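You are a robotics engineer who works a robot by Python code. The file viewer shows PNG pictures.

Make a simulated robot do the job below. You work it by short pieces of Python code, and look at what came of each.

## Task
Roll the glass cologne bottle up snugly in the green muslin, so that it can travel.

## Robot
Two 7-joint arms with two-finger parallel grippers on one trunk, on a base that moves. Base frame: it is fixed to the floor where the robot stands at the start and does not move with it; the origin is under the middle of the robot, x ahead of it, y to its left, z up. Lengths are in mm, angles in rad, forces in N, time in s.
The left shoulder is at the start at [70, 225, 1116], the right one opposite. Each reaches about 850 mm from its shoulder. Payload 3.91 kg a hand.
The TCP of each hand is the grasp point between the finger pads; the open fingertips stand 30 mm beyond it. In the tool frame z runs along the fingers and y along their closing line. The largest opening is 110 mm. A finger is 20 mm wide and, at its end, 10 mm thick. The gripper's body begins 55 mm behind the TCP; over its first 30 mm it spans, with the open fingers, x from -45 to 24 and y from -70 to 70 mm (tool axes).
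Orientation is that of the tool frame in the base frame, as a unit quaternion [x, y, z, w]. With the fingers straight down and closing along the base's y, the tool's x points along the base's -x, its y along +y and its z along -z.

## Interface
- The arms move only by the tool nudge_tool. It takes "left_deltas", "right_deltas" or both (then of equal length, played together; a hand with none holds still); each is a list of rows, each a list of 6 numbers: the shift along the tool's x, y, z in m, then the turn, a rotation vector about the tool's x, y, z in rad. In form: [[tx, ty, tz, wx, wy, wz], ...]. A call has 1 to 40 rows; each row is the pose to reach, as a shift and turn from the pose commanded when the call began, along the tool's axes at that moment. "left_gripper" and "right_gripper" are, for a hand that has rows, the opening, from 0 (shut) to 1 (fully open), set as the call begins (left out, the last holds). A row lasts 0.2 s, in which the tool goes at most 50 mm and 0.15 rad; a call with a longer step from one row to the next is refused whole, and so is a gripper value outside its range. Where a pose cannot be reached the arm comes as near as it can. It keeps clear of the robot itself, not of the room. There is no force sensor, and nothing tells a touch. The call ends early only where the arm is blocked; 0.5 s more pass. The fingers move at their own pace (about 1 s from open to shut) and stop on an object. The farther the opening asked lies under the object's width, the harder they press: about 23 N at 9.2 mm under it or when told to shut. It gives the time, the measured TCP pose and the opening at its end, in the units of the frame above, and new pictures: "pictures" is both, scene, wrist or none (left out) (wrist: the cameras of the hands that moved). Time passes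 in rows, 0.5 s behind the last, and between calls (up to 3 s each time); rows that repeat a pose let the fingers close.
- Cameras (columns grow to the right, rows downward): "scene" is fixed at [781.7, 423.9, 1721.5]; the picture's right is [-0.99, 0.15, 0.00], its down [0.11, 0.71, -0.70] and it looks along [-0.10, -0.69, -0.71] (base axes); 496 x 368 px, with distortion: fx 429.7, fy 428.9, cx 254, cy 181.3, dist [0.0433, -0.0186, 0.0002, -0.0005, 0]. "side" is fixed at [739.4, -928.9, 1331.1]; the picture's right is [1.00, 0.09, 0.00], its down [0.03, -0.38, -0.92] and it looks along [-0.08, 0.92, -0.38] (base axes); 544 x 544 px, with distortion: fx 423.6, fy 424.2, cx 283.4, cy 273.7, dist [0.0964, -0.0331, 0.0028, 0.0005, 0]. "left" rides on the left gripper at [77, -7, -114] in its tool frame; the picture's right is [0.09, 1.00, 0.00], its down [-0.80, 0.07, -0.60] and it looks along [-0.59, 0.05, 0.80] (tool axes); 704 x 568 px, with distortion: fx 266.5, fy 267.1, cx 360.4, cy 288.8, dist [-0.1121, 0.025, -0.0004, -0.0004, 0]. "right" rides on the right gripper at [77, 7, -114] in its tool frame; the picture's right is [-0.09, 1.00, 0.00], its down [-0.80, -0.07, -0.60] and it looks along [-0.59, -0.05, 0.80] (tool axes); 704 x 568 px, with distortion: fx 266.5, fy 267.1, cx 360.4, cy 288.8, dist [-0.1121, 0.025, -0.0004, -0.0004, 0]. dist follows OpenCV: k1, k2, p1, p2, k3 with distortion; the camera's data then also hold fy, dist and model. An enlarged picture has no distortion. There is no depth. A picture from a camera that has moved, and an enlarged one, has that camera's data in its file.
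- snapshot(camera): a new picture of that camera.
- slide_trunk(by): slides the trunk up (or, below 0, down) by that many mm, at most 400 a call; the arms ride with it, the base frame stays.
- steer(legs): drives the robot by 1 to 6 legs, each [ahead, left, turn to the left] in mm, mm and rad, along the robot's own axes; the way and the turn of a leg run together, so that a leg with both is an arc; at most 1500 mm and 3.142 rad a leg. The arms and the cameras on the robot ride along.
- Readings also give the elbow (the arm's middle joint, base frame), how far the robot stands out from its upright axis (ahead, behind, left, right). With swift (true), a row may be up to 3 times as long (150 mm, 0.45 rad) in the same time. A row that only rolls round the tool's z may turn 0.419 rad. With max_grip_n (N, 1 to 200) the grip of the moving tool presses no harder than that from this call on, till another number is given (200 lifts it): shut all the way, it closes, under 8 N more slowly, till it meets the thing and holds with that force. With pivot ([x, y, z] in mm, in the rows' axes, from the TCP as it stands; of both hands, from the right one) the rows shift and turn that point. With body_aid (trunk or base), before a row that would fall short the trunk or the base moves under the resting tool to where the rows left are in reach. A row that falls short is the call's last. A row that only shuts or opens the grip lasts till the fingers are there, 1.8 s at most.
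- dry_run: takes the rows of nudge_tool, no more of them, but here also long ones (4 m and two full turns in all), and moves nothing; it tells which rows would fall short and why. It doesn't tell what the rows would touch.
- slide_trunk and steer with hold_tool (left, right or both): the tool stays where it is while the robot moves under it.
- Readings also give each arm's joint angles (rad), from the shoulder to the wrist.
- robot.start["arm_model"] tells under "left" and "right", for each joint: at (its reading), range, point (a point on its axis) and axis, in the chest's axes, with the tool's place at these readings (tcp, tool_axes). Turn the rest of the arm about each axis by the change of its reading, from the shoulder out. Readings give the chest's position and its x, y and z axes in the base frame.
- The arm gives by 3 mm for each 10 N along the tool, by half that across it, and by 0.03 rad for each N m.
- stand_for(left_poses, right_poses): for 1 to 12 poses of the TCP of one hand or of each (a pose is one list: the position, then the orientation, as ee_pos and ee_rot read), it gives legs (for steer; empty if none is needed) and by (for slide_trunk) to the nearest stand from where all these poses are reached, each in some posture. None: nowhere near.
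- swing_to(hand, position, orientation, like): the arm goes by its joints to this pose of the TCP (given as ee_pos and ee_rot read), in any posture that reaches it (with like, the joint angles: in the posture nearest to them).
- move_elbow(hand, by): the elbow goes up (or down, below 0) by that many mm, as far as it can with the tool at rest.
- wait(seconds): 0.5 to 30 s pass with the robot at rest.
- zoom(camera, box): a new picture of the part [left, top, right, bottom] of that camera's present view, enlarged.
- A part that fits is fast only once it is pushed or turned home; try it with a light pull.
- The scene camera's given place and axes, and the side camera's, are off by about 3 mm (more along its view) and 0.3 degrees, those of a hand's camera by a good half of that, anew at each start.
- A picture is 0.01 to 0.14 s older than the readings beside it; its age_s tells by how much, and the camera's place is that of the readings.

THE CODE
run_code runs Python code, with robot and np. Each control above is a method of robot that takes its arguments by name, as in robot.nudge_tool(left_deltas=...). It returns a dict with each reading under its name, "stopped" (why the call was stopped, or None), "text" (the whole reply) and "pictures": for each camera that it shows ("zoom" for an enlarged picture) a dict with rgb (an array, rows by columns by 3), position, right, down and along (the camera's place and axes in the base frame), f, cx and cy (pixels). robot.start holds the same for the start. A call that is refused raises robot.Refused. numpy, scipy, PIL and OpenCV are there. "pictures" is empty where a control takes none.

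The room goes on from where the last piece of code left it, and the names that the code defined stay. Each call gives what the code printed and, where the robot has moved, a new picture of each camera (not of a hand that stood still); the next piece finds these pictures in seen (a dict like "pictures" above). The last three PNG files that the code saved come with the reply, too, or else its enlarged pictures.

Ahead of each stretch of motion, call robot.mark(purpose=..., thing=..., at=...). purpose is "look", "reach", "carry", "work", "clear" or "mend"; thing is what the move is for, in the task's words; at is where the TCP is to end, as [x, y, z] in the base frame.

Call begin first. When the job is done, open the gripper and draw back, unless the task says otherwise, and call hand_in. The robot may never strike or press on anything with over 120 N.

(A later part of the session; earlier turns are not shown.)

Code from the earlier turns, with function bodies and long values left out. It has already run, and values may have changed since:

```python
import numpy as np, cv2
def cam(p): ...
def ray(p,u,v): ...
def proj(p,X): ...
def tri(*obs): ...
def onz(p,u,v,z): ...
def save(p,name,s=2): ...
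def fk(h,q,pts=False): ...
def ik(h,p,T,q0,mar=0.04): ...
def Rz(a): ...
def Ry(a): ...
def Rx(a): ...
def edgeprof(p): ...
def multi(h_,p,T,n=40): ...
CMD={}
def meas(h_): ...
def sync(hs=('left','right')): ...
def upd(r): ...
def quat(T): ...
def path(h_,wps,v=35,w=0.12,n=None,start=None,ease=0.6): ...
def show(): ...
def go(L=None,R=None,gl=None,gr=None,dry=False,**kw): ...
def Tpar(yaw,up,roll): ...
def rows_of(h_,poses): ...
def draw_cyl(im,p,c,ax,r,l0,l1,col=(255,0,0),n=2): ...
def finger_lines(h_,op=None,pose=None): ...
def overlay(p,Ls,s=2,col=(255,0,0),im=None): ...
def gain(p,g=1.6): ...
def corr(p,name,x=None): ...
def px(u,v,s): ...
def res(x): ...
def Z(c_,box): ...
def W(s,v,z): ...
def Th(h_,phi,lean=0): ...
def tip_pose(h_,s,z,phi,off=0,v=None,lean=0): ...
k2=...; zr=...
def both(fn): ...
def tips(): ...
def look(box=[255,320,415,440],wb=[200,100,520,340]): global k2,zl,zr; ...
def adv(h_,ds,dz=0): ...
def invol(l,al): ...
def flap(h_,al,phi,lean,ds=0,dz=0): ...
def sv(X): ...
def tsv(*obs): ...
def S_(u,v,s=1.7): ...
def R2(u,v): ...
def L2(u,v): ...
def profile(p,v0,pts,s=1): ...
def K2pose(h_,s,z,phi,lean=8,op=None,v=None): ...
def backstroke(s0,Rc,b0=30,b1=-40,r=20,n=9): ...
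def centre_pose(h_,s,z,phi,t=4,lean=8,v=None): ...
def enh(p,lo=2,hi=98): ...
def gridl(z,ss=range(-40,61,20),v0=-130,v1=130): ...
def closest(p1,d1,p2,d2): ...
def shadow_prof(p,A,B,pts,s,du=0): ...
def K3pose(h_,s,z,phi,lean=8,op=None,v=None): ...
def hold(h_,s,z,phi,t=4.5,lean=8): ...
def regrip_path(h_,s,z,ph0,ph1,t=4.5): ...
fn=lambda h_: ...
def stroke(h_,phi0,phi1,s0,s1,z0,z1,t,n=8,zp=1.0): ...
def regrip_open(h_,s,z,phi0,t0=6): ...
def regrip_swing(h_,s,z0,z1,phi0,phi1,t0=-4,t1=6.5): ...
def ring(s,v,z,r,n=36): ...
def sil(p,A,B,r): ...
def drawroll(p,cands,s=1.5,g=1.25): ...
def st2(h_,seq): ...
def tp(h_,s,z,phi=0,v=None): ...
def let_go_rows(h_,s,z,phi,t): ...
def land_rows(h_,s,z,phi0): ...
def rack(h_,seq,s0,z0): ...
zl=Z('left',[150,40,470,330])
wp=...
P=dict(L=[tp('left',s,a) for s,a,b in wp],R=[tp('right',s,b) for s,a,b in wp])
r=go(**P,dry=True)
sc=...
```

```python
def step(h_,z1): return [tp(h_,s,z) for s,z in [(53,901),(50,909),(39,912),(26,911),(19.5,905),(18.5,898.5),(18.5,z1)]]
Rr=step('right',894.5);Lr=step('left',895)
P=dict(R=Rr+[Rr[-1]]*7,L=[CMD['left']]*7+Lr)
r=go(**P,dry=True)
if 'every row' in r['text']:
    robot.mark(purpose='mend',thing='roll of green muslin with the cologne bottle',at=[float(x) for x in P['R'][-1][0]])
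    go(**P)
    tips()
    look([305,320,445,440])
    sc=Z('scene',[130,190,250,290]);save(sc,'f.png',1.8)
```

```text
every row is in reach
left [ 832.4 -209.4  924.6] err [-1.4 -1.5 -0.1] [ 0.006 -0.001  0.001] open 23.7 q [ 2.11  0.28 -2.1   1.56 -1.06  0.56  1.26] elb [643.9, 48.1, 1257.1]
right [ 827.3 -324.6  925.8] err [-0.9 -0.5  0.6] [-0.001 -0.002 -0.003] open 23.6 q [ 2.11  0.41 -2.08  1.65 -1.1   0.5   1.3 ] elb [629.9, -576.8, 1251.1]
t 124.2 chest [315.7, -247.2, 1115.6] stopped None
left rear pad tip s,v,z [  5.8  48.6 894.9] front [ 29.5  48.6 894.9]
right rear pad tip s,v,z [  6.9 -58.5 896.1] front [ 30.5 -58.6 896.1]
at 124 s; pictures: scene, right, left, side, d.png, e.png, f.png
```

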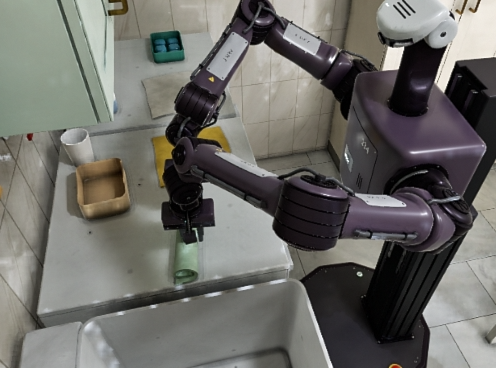

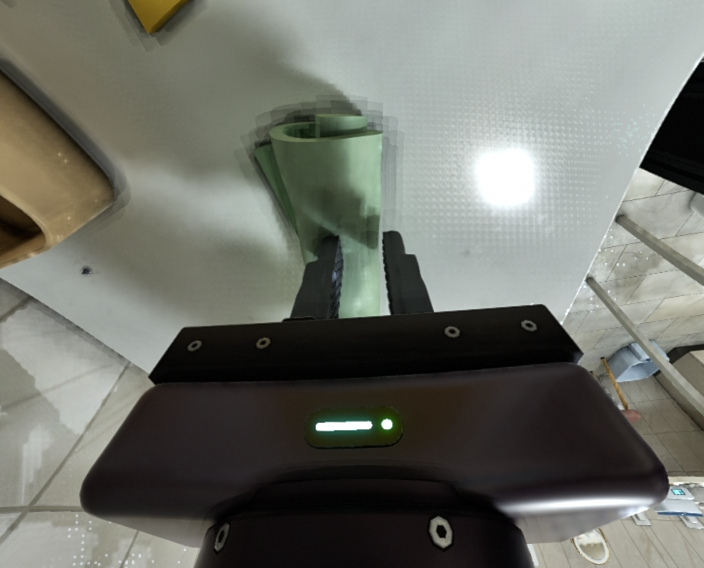

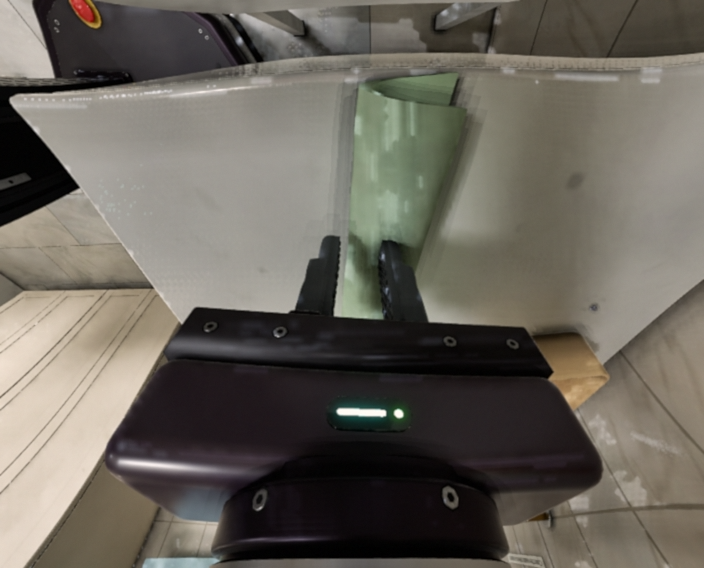

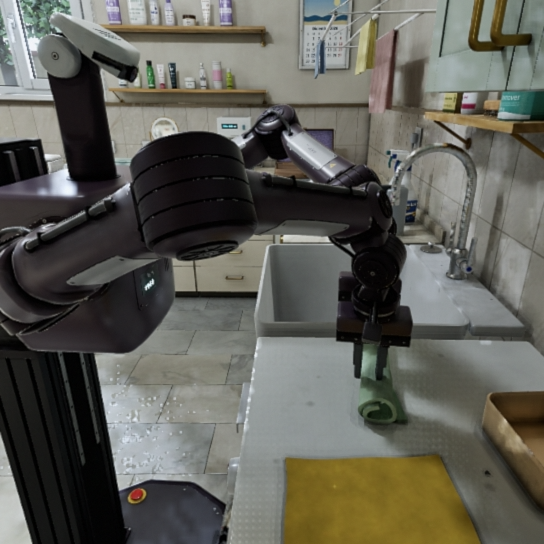

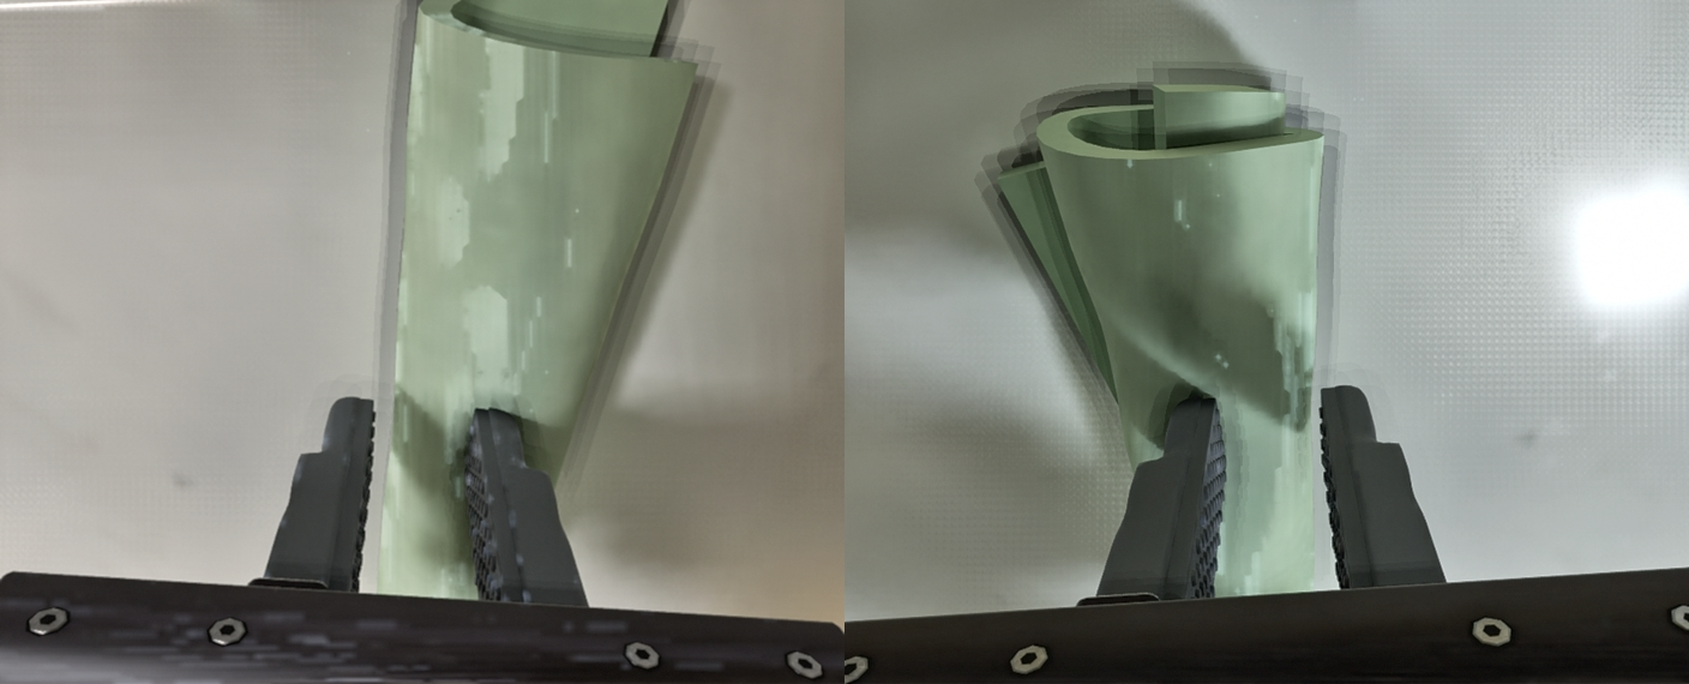

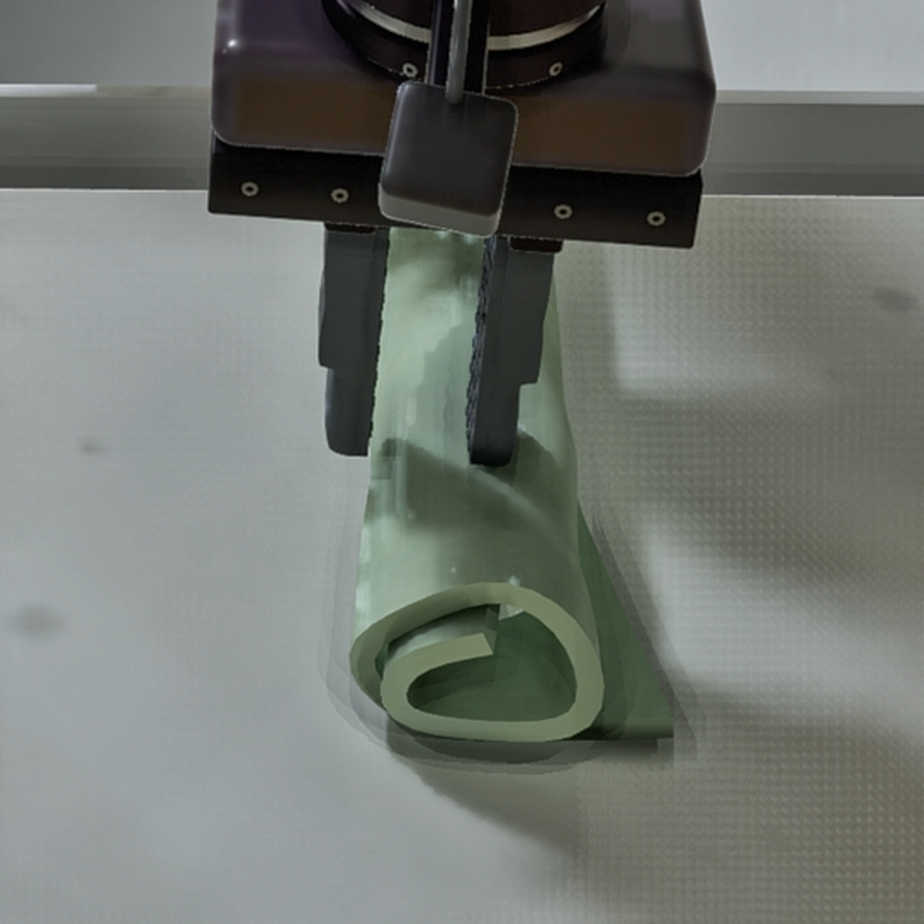

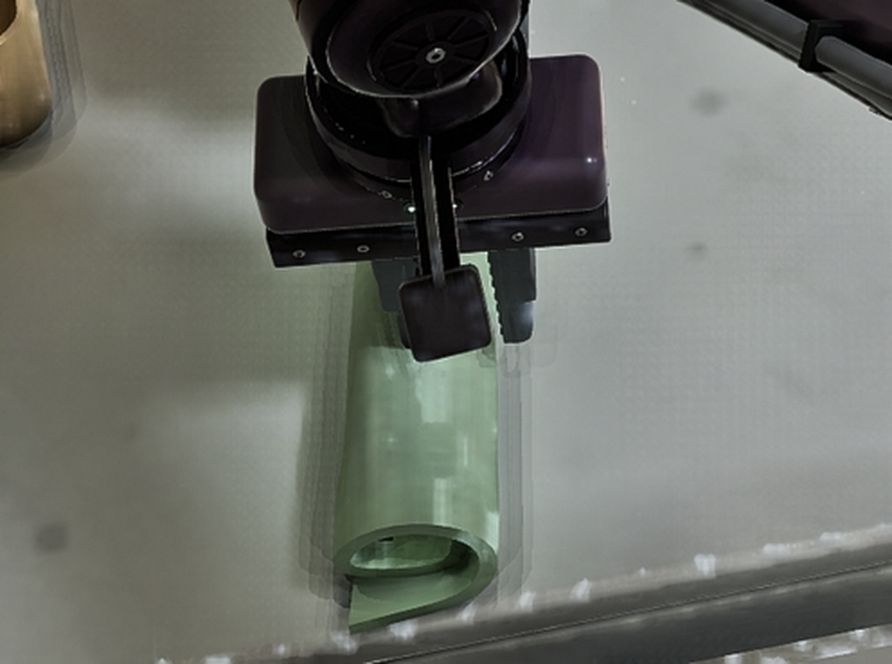

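```python
wp=[(4,895),(13,895),(25,894),(37,892.3),(49,893.6),(60,893.5),(69,892.3),(73,891.5)]
P=dict(L=[tp('left',18.5+d,z) for d,z in wp],R=[tp('right',18.5+d*81/73,z-0.5) for d,z in wp])
r=go(**P,dry=True)
if 'every row' in r['text']:
    robot.mark(purpose='work',thing='roll of green muslin with the cologne bottle',at=[float(x) for x in P['R'][-1][0]])
    go(**P)
    tips()
    look([325,320,465,440])
    sc=Z('scene',[120,190,240,290]);save(sc,'f.png',1.8)
```

```text
every row is in reach
left [ 907.3 -213.2  923. ] err [ 0.6 -1.5  1.8] [0.005 0.001 0.001] open 23.7 q [ 2.03  0.1  -2.2   1.16 -1.06  0.71  1.08] elb [660.7, -4.5, 1239.8]
right [ 906.8 -328.8  923.9] err [-2.3 -0.5  2.2] [ 0.002  0.007 -0.007] open 23.7 q [ 2.04  0.22 -2.19  1.23 -1.09  0.66  1.11] elb [652.5, -522.2, 1242.4]
t 126.1 chest [317.7, -246.1, 1117.7] stopped None
left rear pad tip s,v,z [ 80.8  48.7 893.3] front [104.5  48.7 893.3]
right rear pad tip s,v,z [ 86.2 -58.4 894.3] front [109.9 -58.6 894.1]
at 126 s; pictures: scene, right, left, side, d.png, e.png, f.png
```

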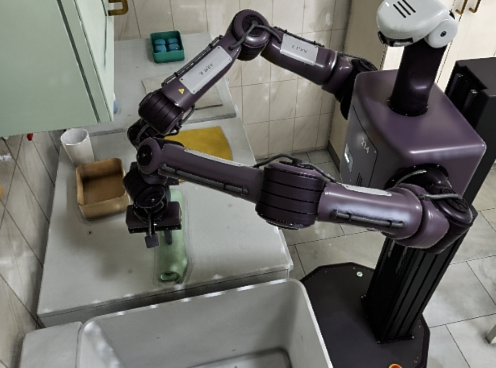

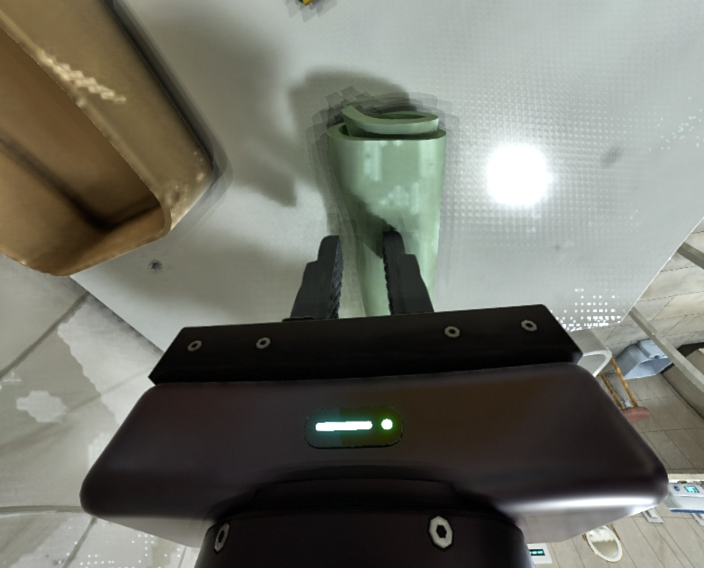

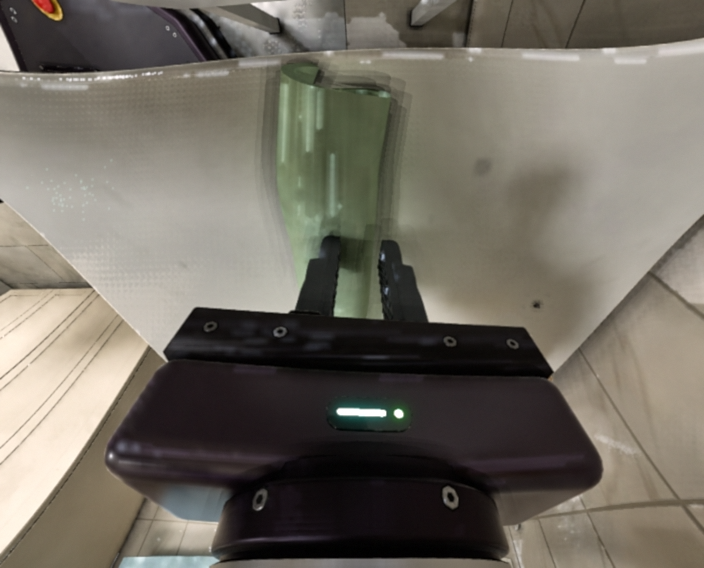

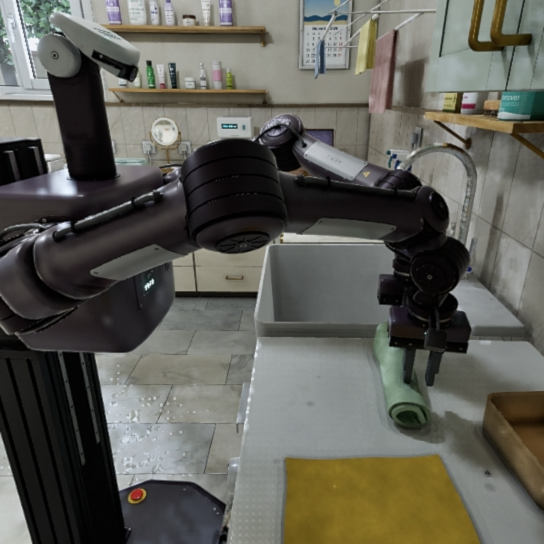

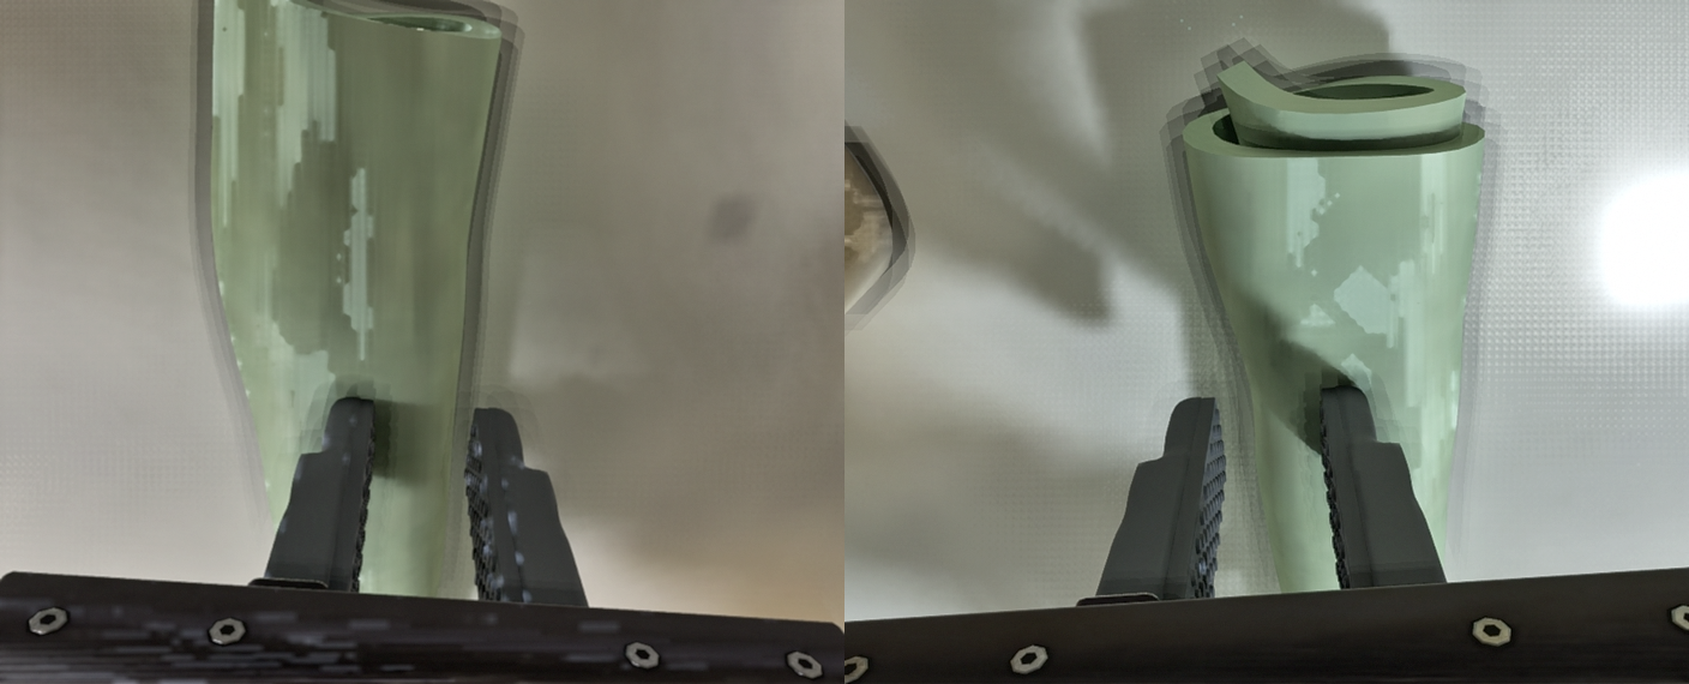

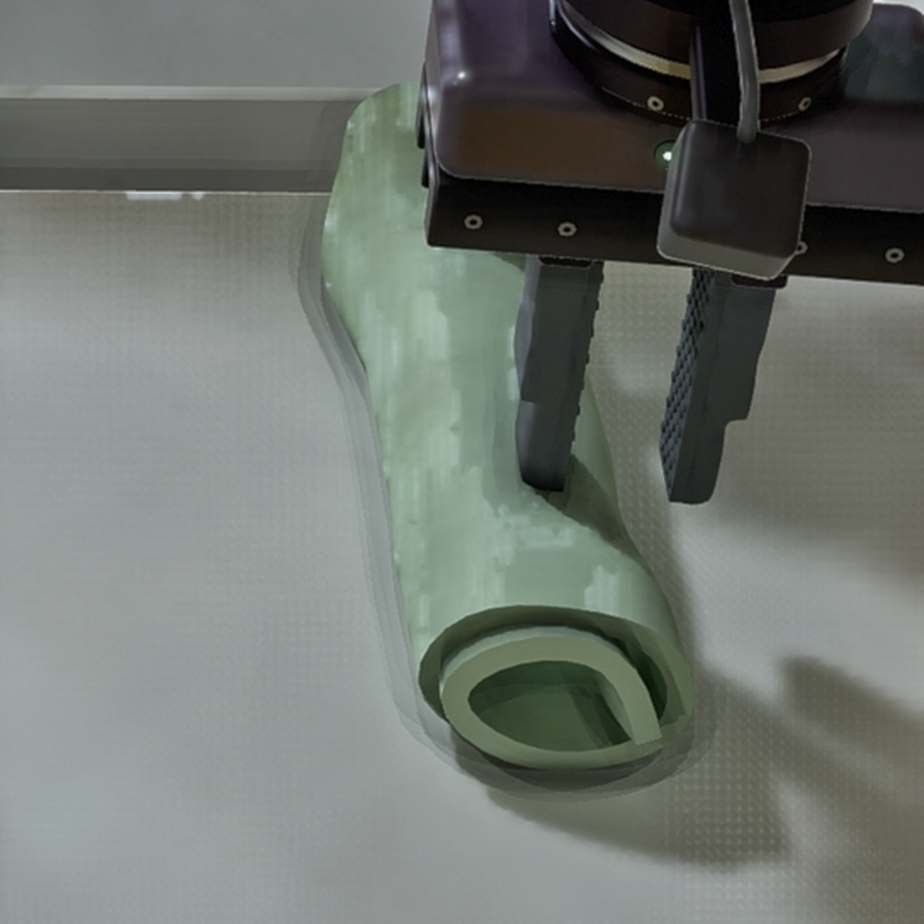

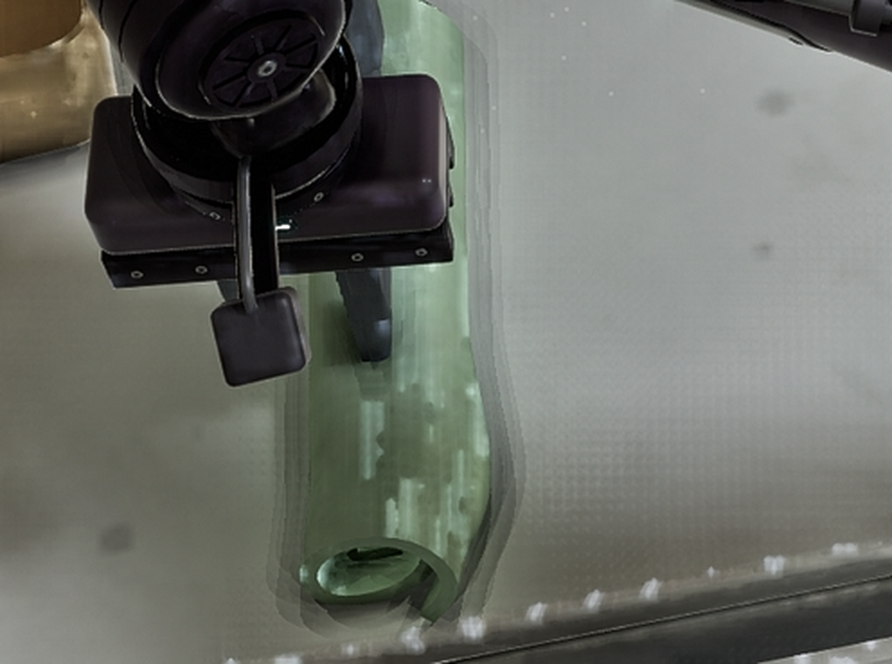

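```python
print('side rear',[sv(onz(*S_(u,v),872)) for u,v in [(322,260),(350,340),(370,400),(385,480),(398,570),(412,640)]])
print('side front',[sv(onz(*S_(u,v),875)) for u,v in [(590,385),(618,490)]])
print('scene rear',[sv(onz(sc,*px(u,v,1.8),872)) for u,v in [(463,60),(467,200),(470,320),(480,390),(490,460)]])
print('scene front',[sv(onz(sc,*px(u,v,1.8),875)) for u,v in [(310,400),(311,480)]])
k3=Z('side',[365,325,415,385]);save(gain(k3,1.5),'e.png',1.7)
sc2=Z('scene',[150,235,200,290]);save(gain(sc2,1.5),'f.png',1.8)
zl=Z('left',[230,40,450,260]);save(gain(zl,1.4),'d.png',1.5)
```

```text
side rear [array([ 34.6,  62.8, 872. ]), array([ 40.3,  22.2, 872. ]), array([ 44.1,  -5.9, 872. ]), array([ 45.6, -41.1, 872. ]), array([ 46.3, -77.4, 872. ]), array([  47.8, -103.3,  872. ])]
side front [array([103.1,   5.2, 875. ]), array([104. , -40.9, 875. ])]
scene rear [array([  48.5, -102.4,  872. ]), array([ 45.6, -29.7, 872. ]), array([ 43.4,  27.6, 872. ]), array([ 39.3,  59.4, 872. ]), array([ 35.3,  90. , 872. ])]
scene front [array([ 99.4,  60.1, 875. ]), array([ 97.2,  94.4, 875. ])]
at 126 s; pictures: e.png, f.png, d.png
```

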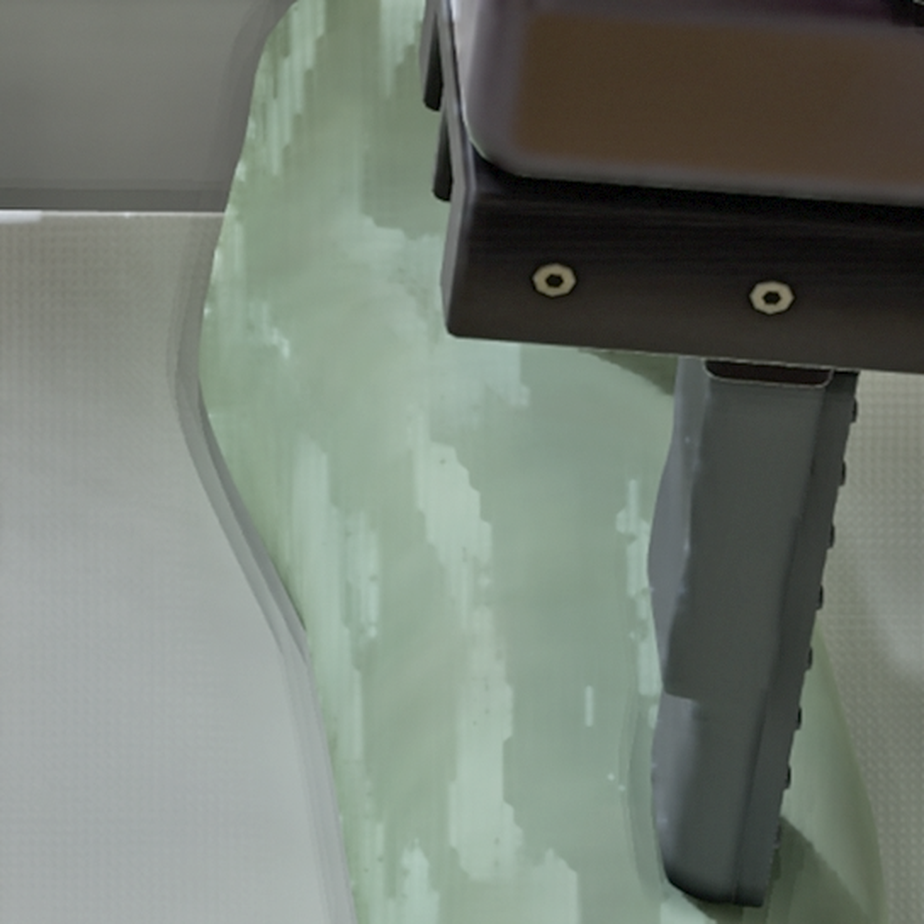

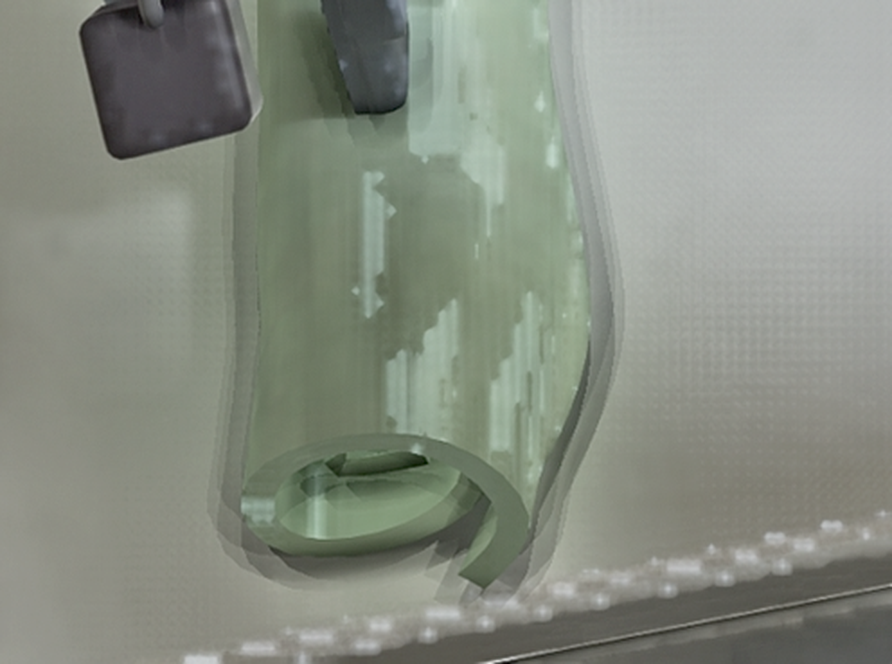

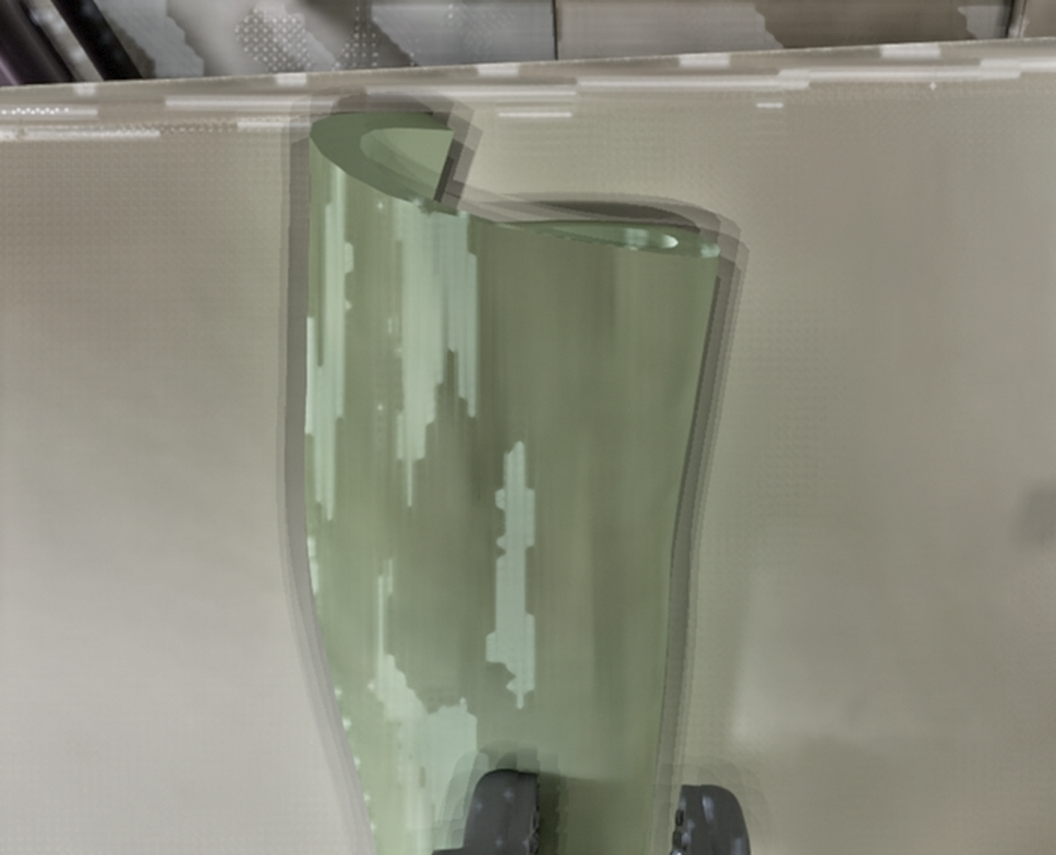

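```python
wp=[(0,1.5),(0,3.2),(0,5),(0,7.5),(0,12),(0,19),(0,26),(0,30)]
P=dict(L=[tp('left',91.5+a,891.5+b) for a,b in wp],R=[tp('right',99.5+a,891+b) for a,b in wp])
r=go(**P,dry=True)
if 'every row' in r['text']:
    robot.mark(purpose='clear',thing='roll of green muslin with the cologne bottle',at=[float(x) for x in P['R'][-1][0]])
    go(**P)
    tips()
    look([325,320,465,440],wb=[200,40,520,280])
    sc=Z('scene',[120,190,240,290]);save(sc,'f.png',1.8)
```

```text
every row is in reach
left [ 904.7 -212.4  952.2] err [-2.  -0.7  1. ] [ 0.006 -0.001  0.001] open 23.7 q [ 2.08  0.1  -2.19  1.16 -1.11  0.76  1.06] elb [650.7, -8.4, 1254.3]
right [ 908.3 -328.5  949.5] err [-0.8 -0.2 -2.2] [-0.001  0.001 -0.004] open 23.7 q [ 2.09  0.22 -2.18  1.22 -1.13  0.7   1.09] elb [646.9, -518.6, 1253.3]
t 128.2 chest [318.7, -247.8, 1116.7] stopped None
left rear pad tip s,v,z [ 78.2  49.4 922.5] front [101.9  49.4 922.5]
right rear pad tip s,v,z [ 87.8 -58.2 919.8] front [111.5 -58.3 919.8]
at 128 s; pictures: scene, right, left, side, d.png, e.png, f.png
```

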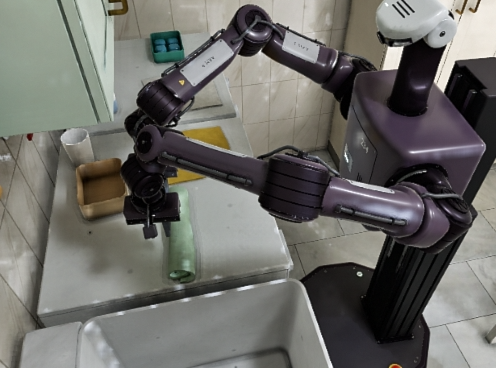

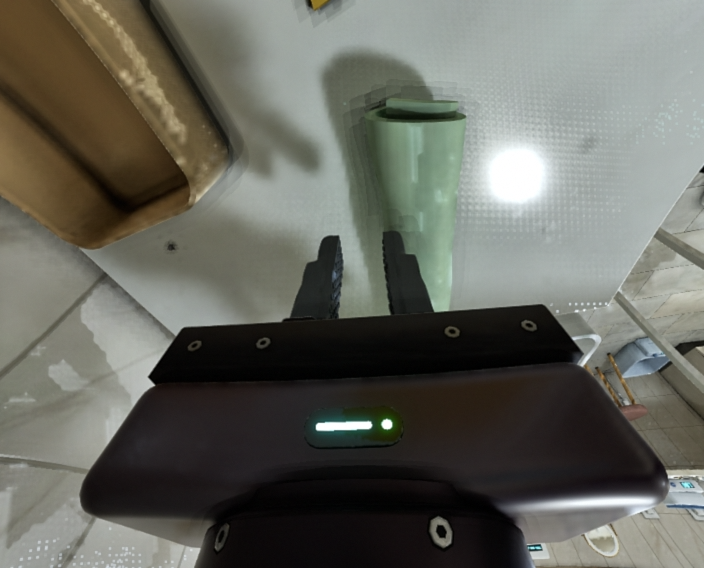

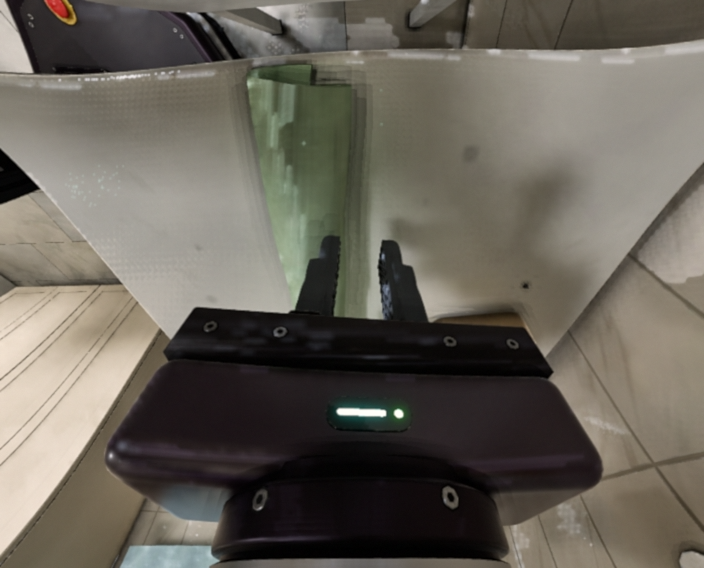

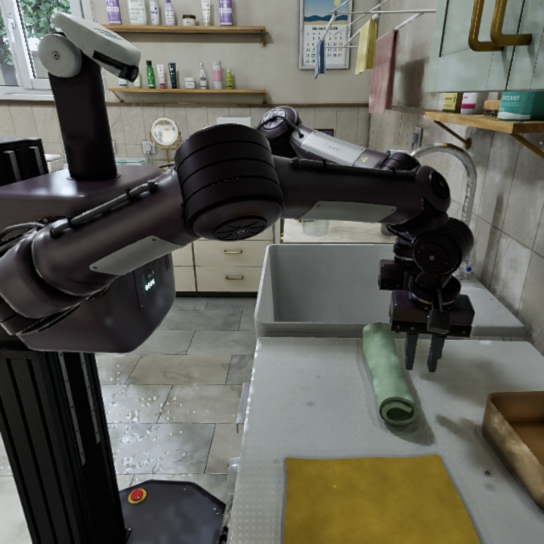

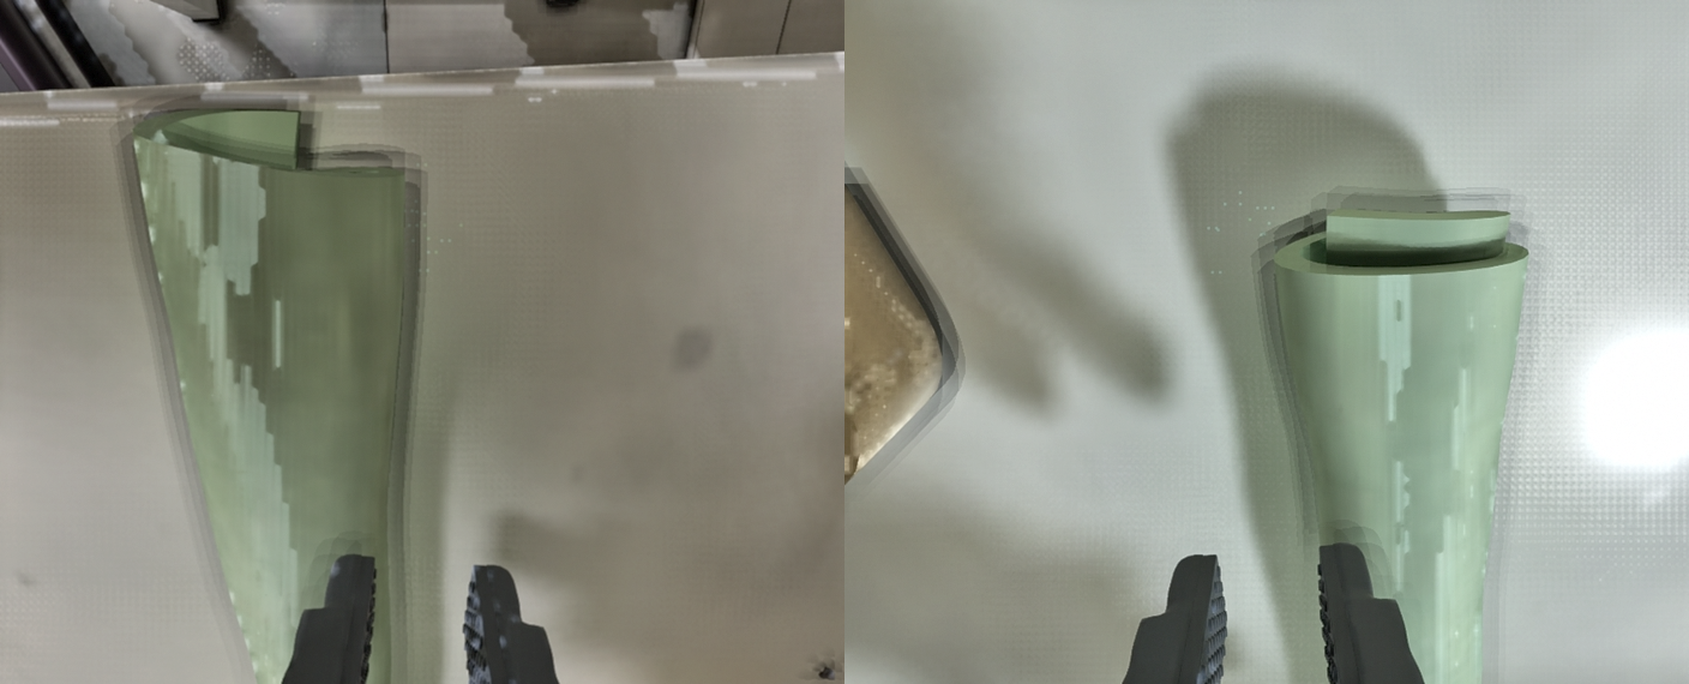

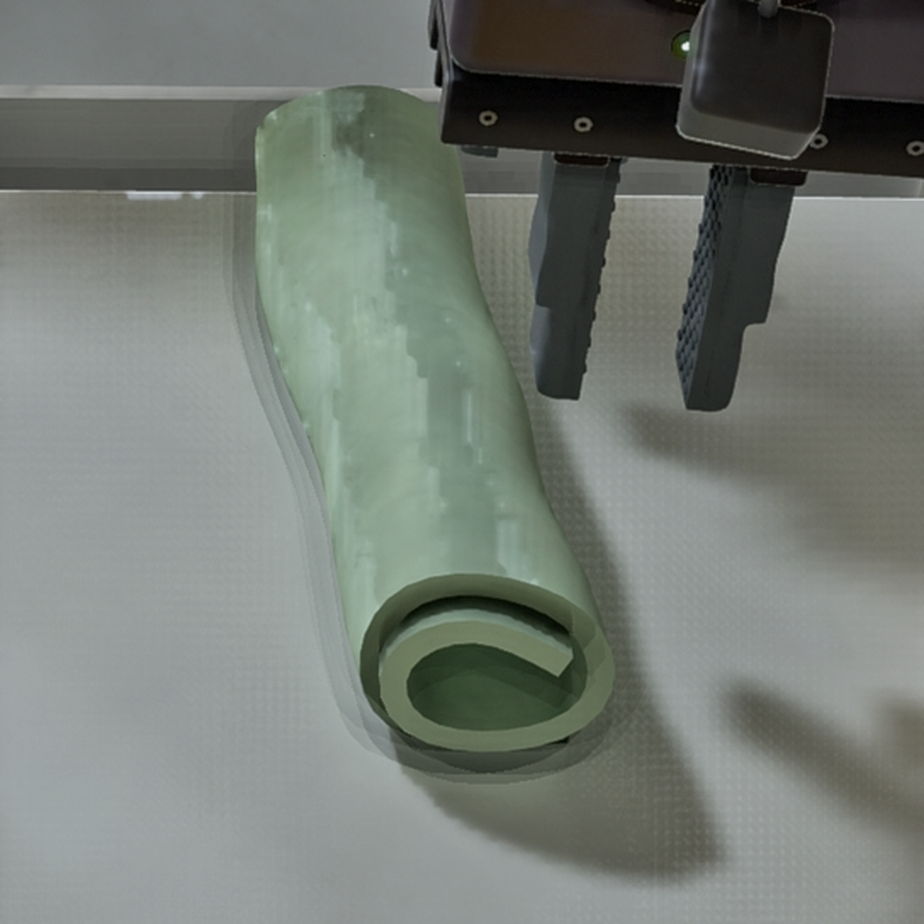

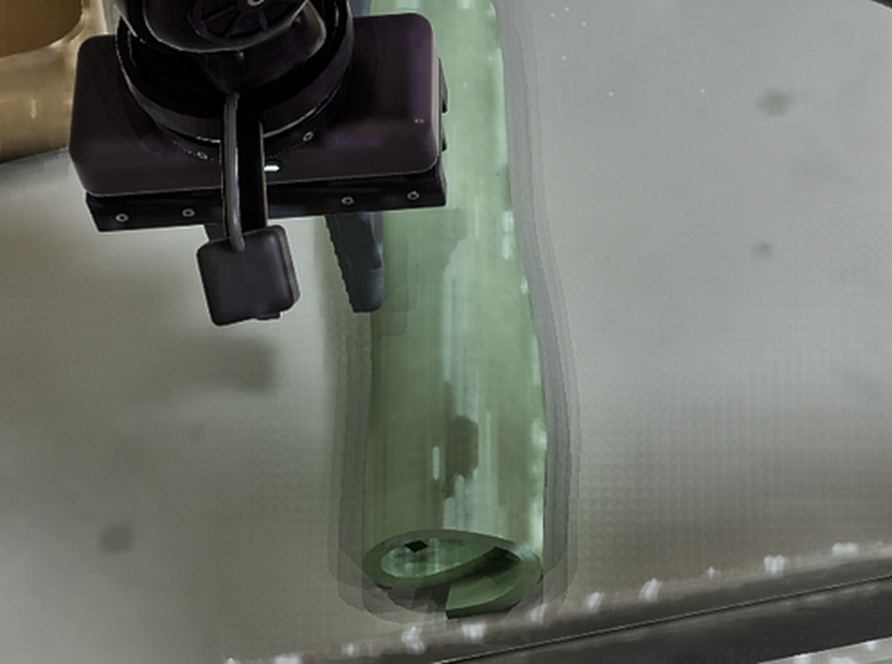

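```python
old=dict(k2=k2,sc=sc,zl=zl,zr=zr)
print('side',[sv(onz(*S_(u,v),874)) for u,v in [(257,250),(290,390),(325,490),(340,590),(472,260),(520,390),(545,495)]])
print('scene',[sv(onz(sc,*px(u,v,1.8),874)) for u,v in [(503,80),(512,200),(535,330),(546,420),(371,360),(366,450)]],'corner',sv(onz(sc,*px(446,612,1.8),856)))
look([325,320,465,440],wb=[200,40,520,280])
sc=Z('scene',[120,190,240,290]);save(sc,'f.png',1.8)
def gmask(p):
    a=p['rgb'].astype(float);return (a[...,1]-0.5*(a[...,0]+a[...,2]))/(a.sum(2)/3+1)>0.14
for n_,p in (('k2',k2),('sc',sc)):
    for q in (old[n_],p):
        m=gmask(q);yy,xx=np.nonzero(m);print(n_,m.sum(),xx.mean().round(1),yy.mean().round(1))
```

```text
side [array([ 15.6,  62.3, 874. ]), array([ 22.5,  -7.2, 874. ]), array([ 29.7, -50.2, 874. ]), array([ 31.3, -89.7, 874. ]), array([ 77.7,  65.9, 874. ]), array([ 84.2,   1.6, 874. ]), array([ 85.4, -44.3, 874. ])]
scene [array([ 32.3, -88.2, 874. ]), array([ 28.2, -26.4, 874. ]), array([ 19.4,  36.1, 874. ]), array([ 15.4,  76.3, 874. ]), array([ 78.6,  43.8, 874. ]), array([ 78.8,  82.9, 874. ])] corner [ 51.5 140.1 856. ]
k2 53703 252.0 256.7
k2 53723 251.8 256.6
sc 23357 248.6 203.1
sc 23339 248.7 203.2
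at 128 s; pictures: d.png, e.png, f.png
```

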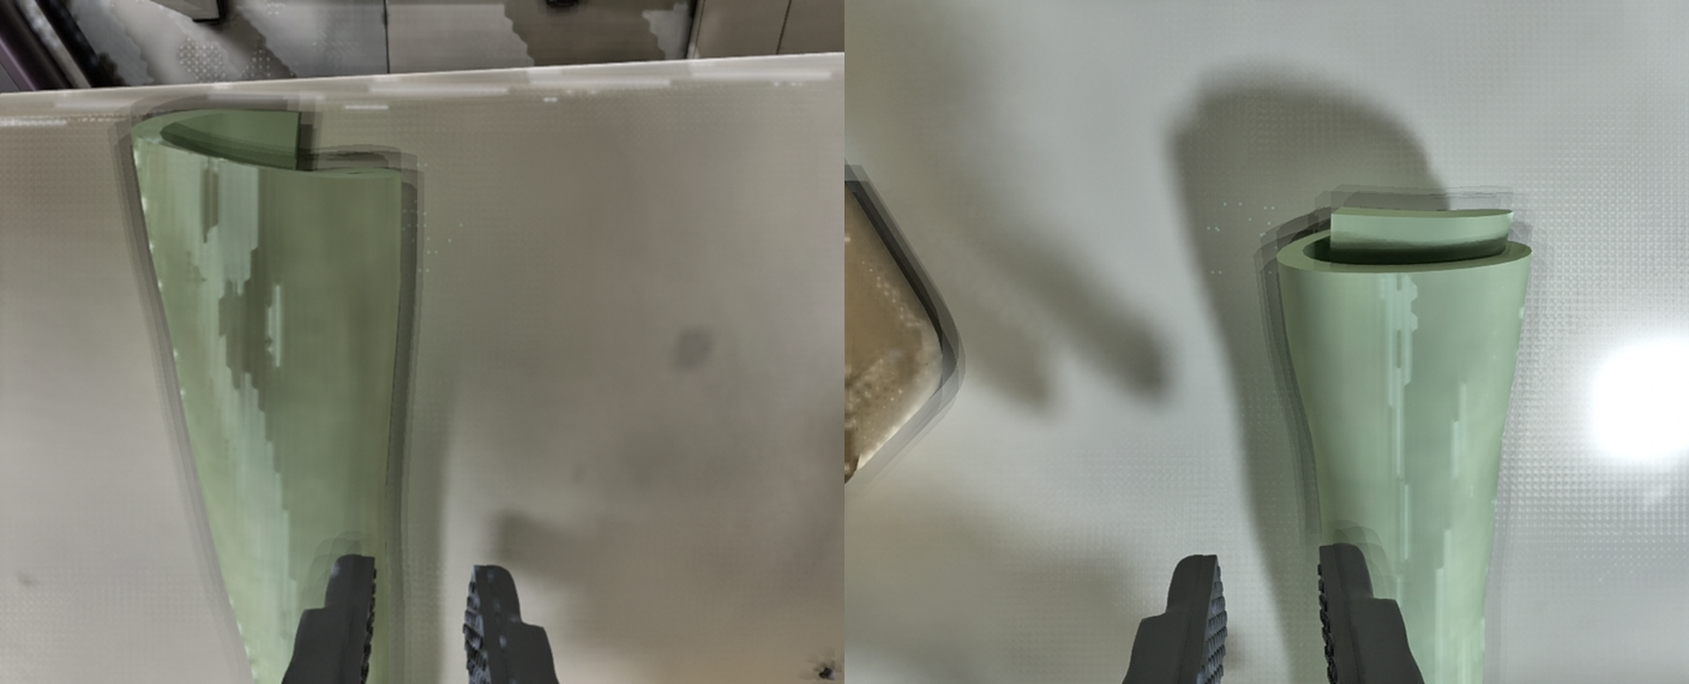

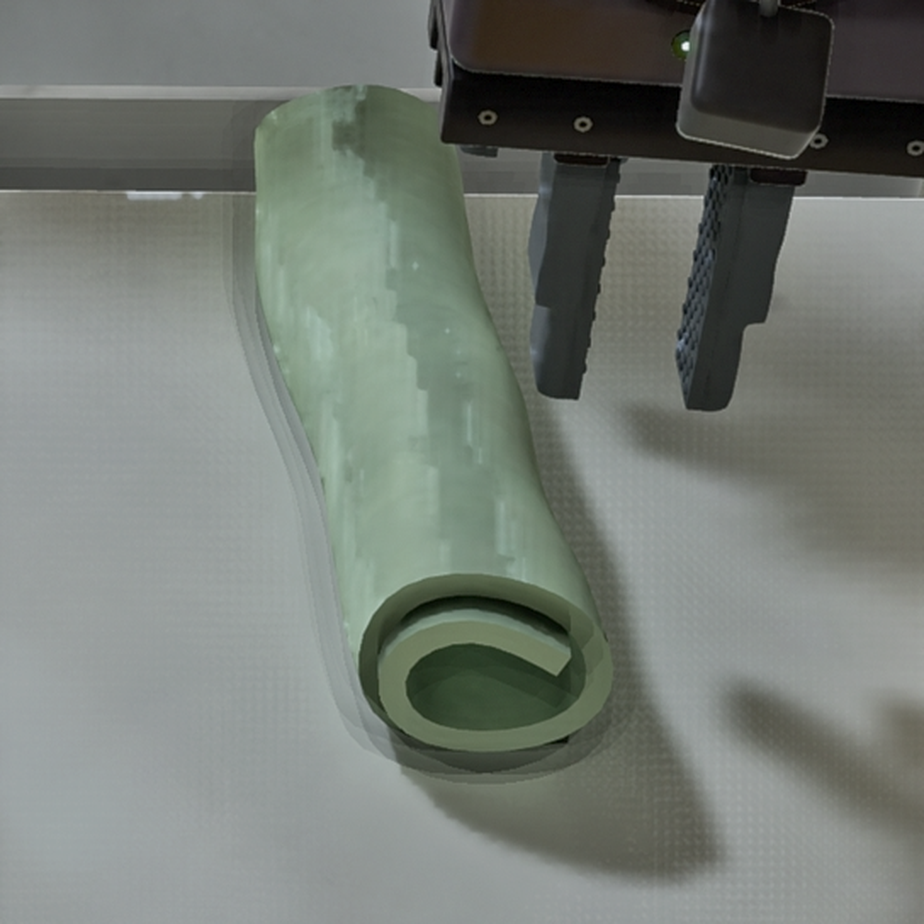

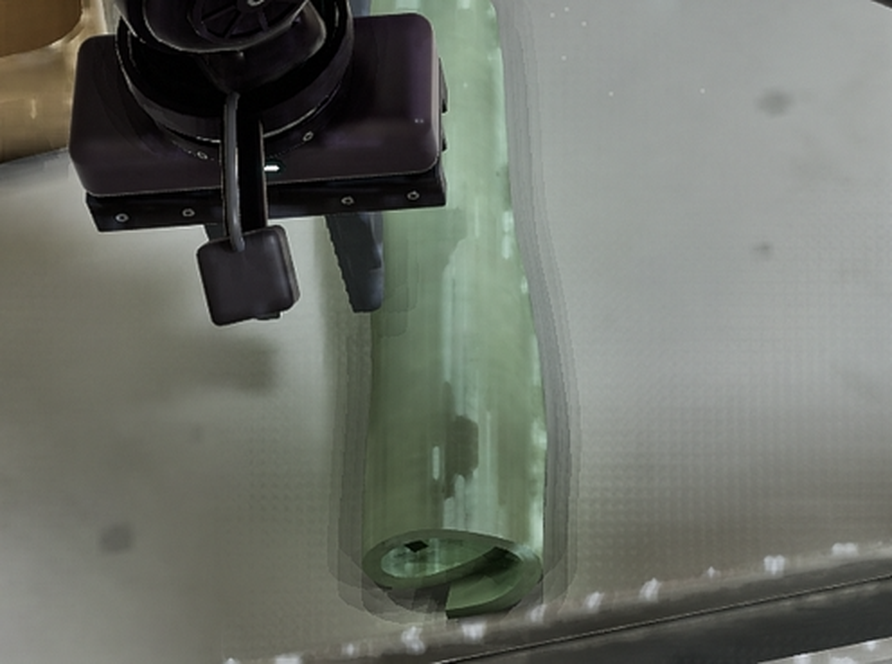

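```python
old=dict(k2=k2,sc=sc,zl=zl,zr=zr)
robot.wait(seconds=4)
look([325,320,465,440],wb=[200,40,520,280])
sc=Z('scene',[120,190,240,290]);save(sc,'f.png',1.8)
for n_,p in (('k2',k2),('sc',sc)):
    for q in (old[n_],p):
        m=gmask(q);yy,xx=np.nonzero(m);print(n_,m.sum(),xx.mean().round(1),yy.mean().round(1))
```

```text
k2 53723 251.8 256.6
k2 53580 251.2 256.7
sc 23339 248.7 203.2
sc 23310 248.4 203.8
at 132 s; pictures: scene, side, d.png, e.png, f.png
```

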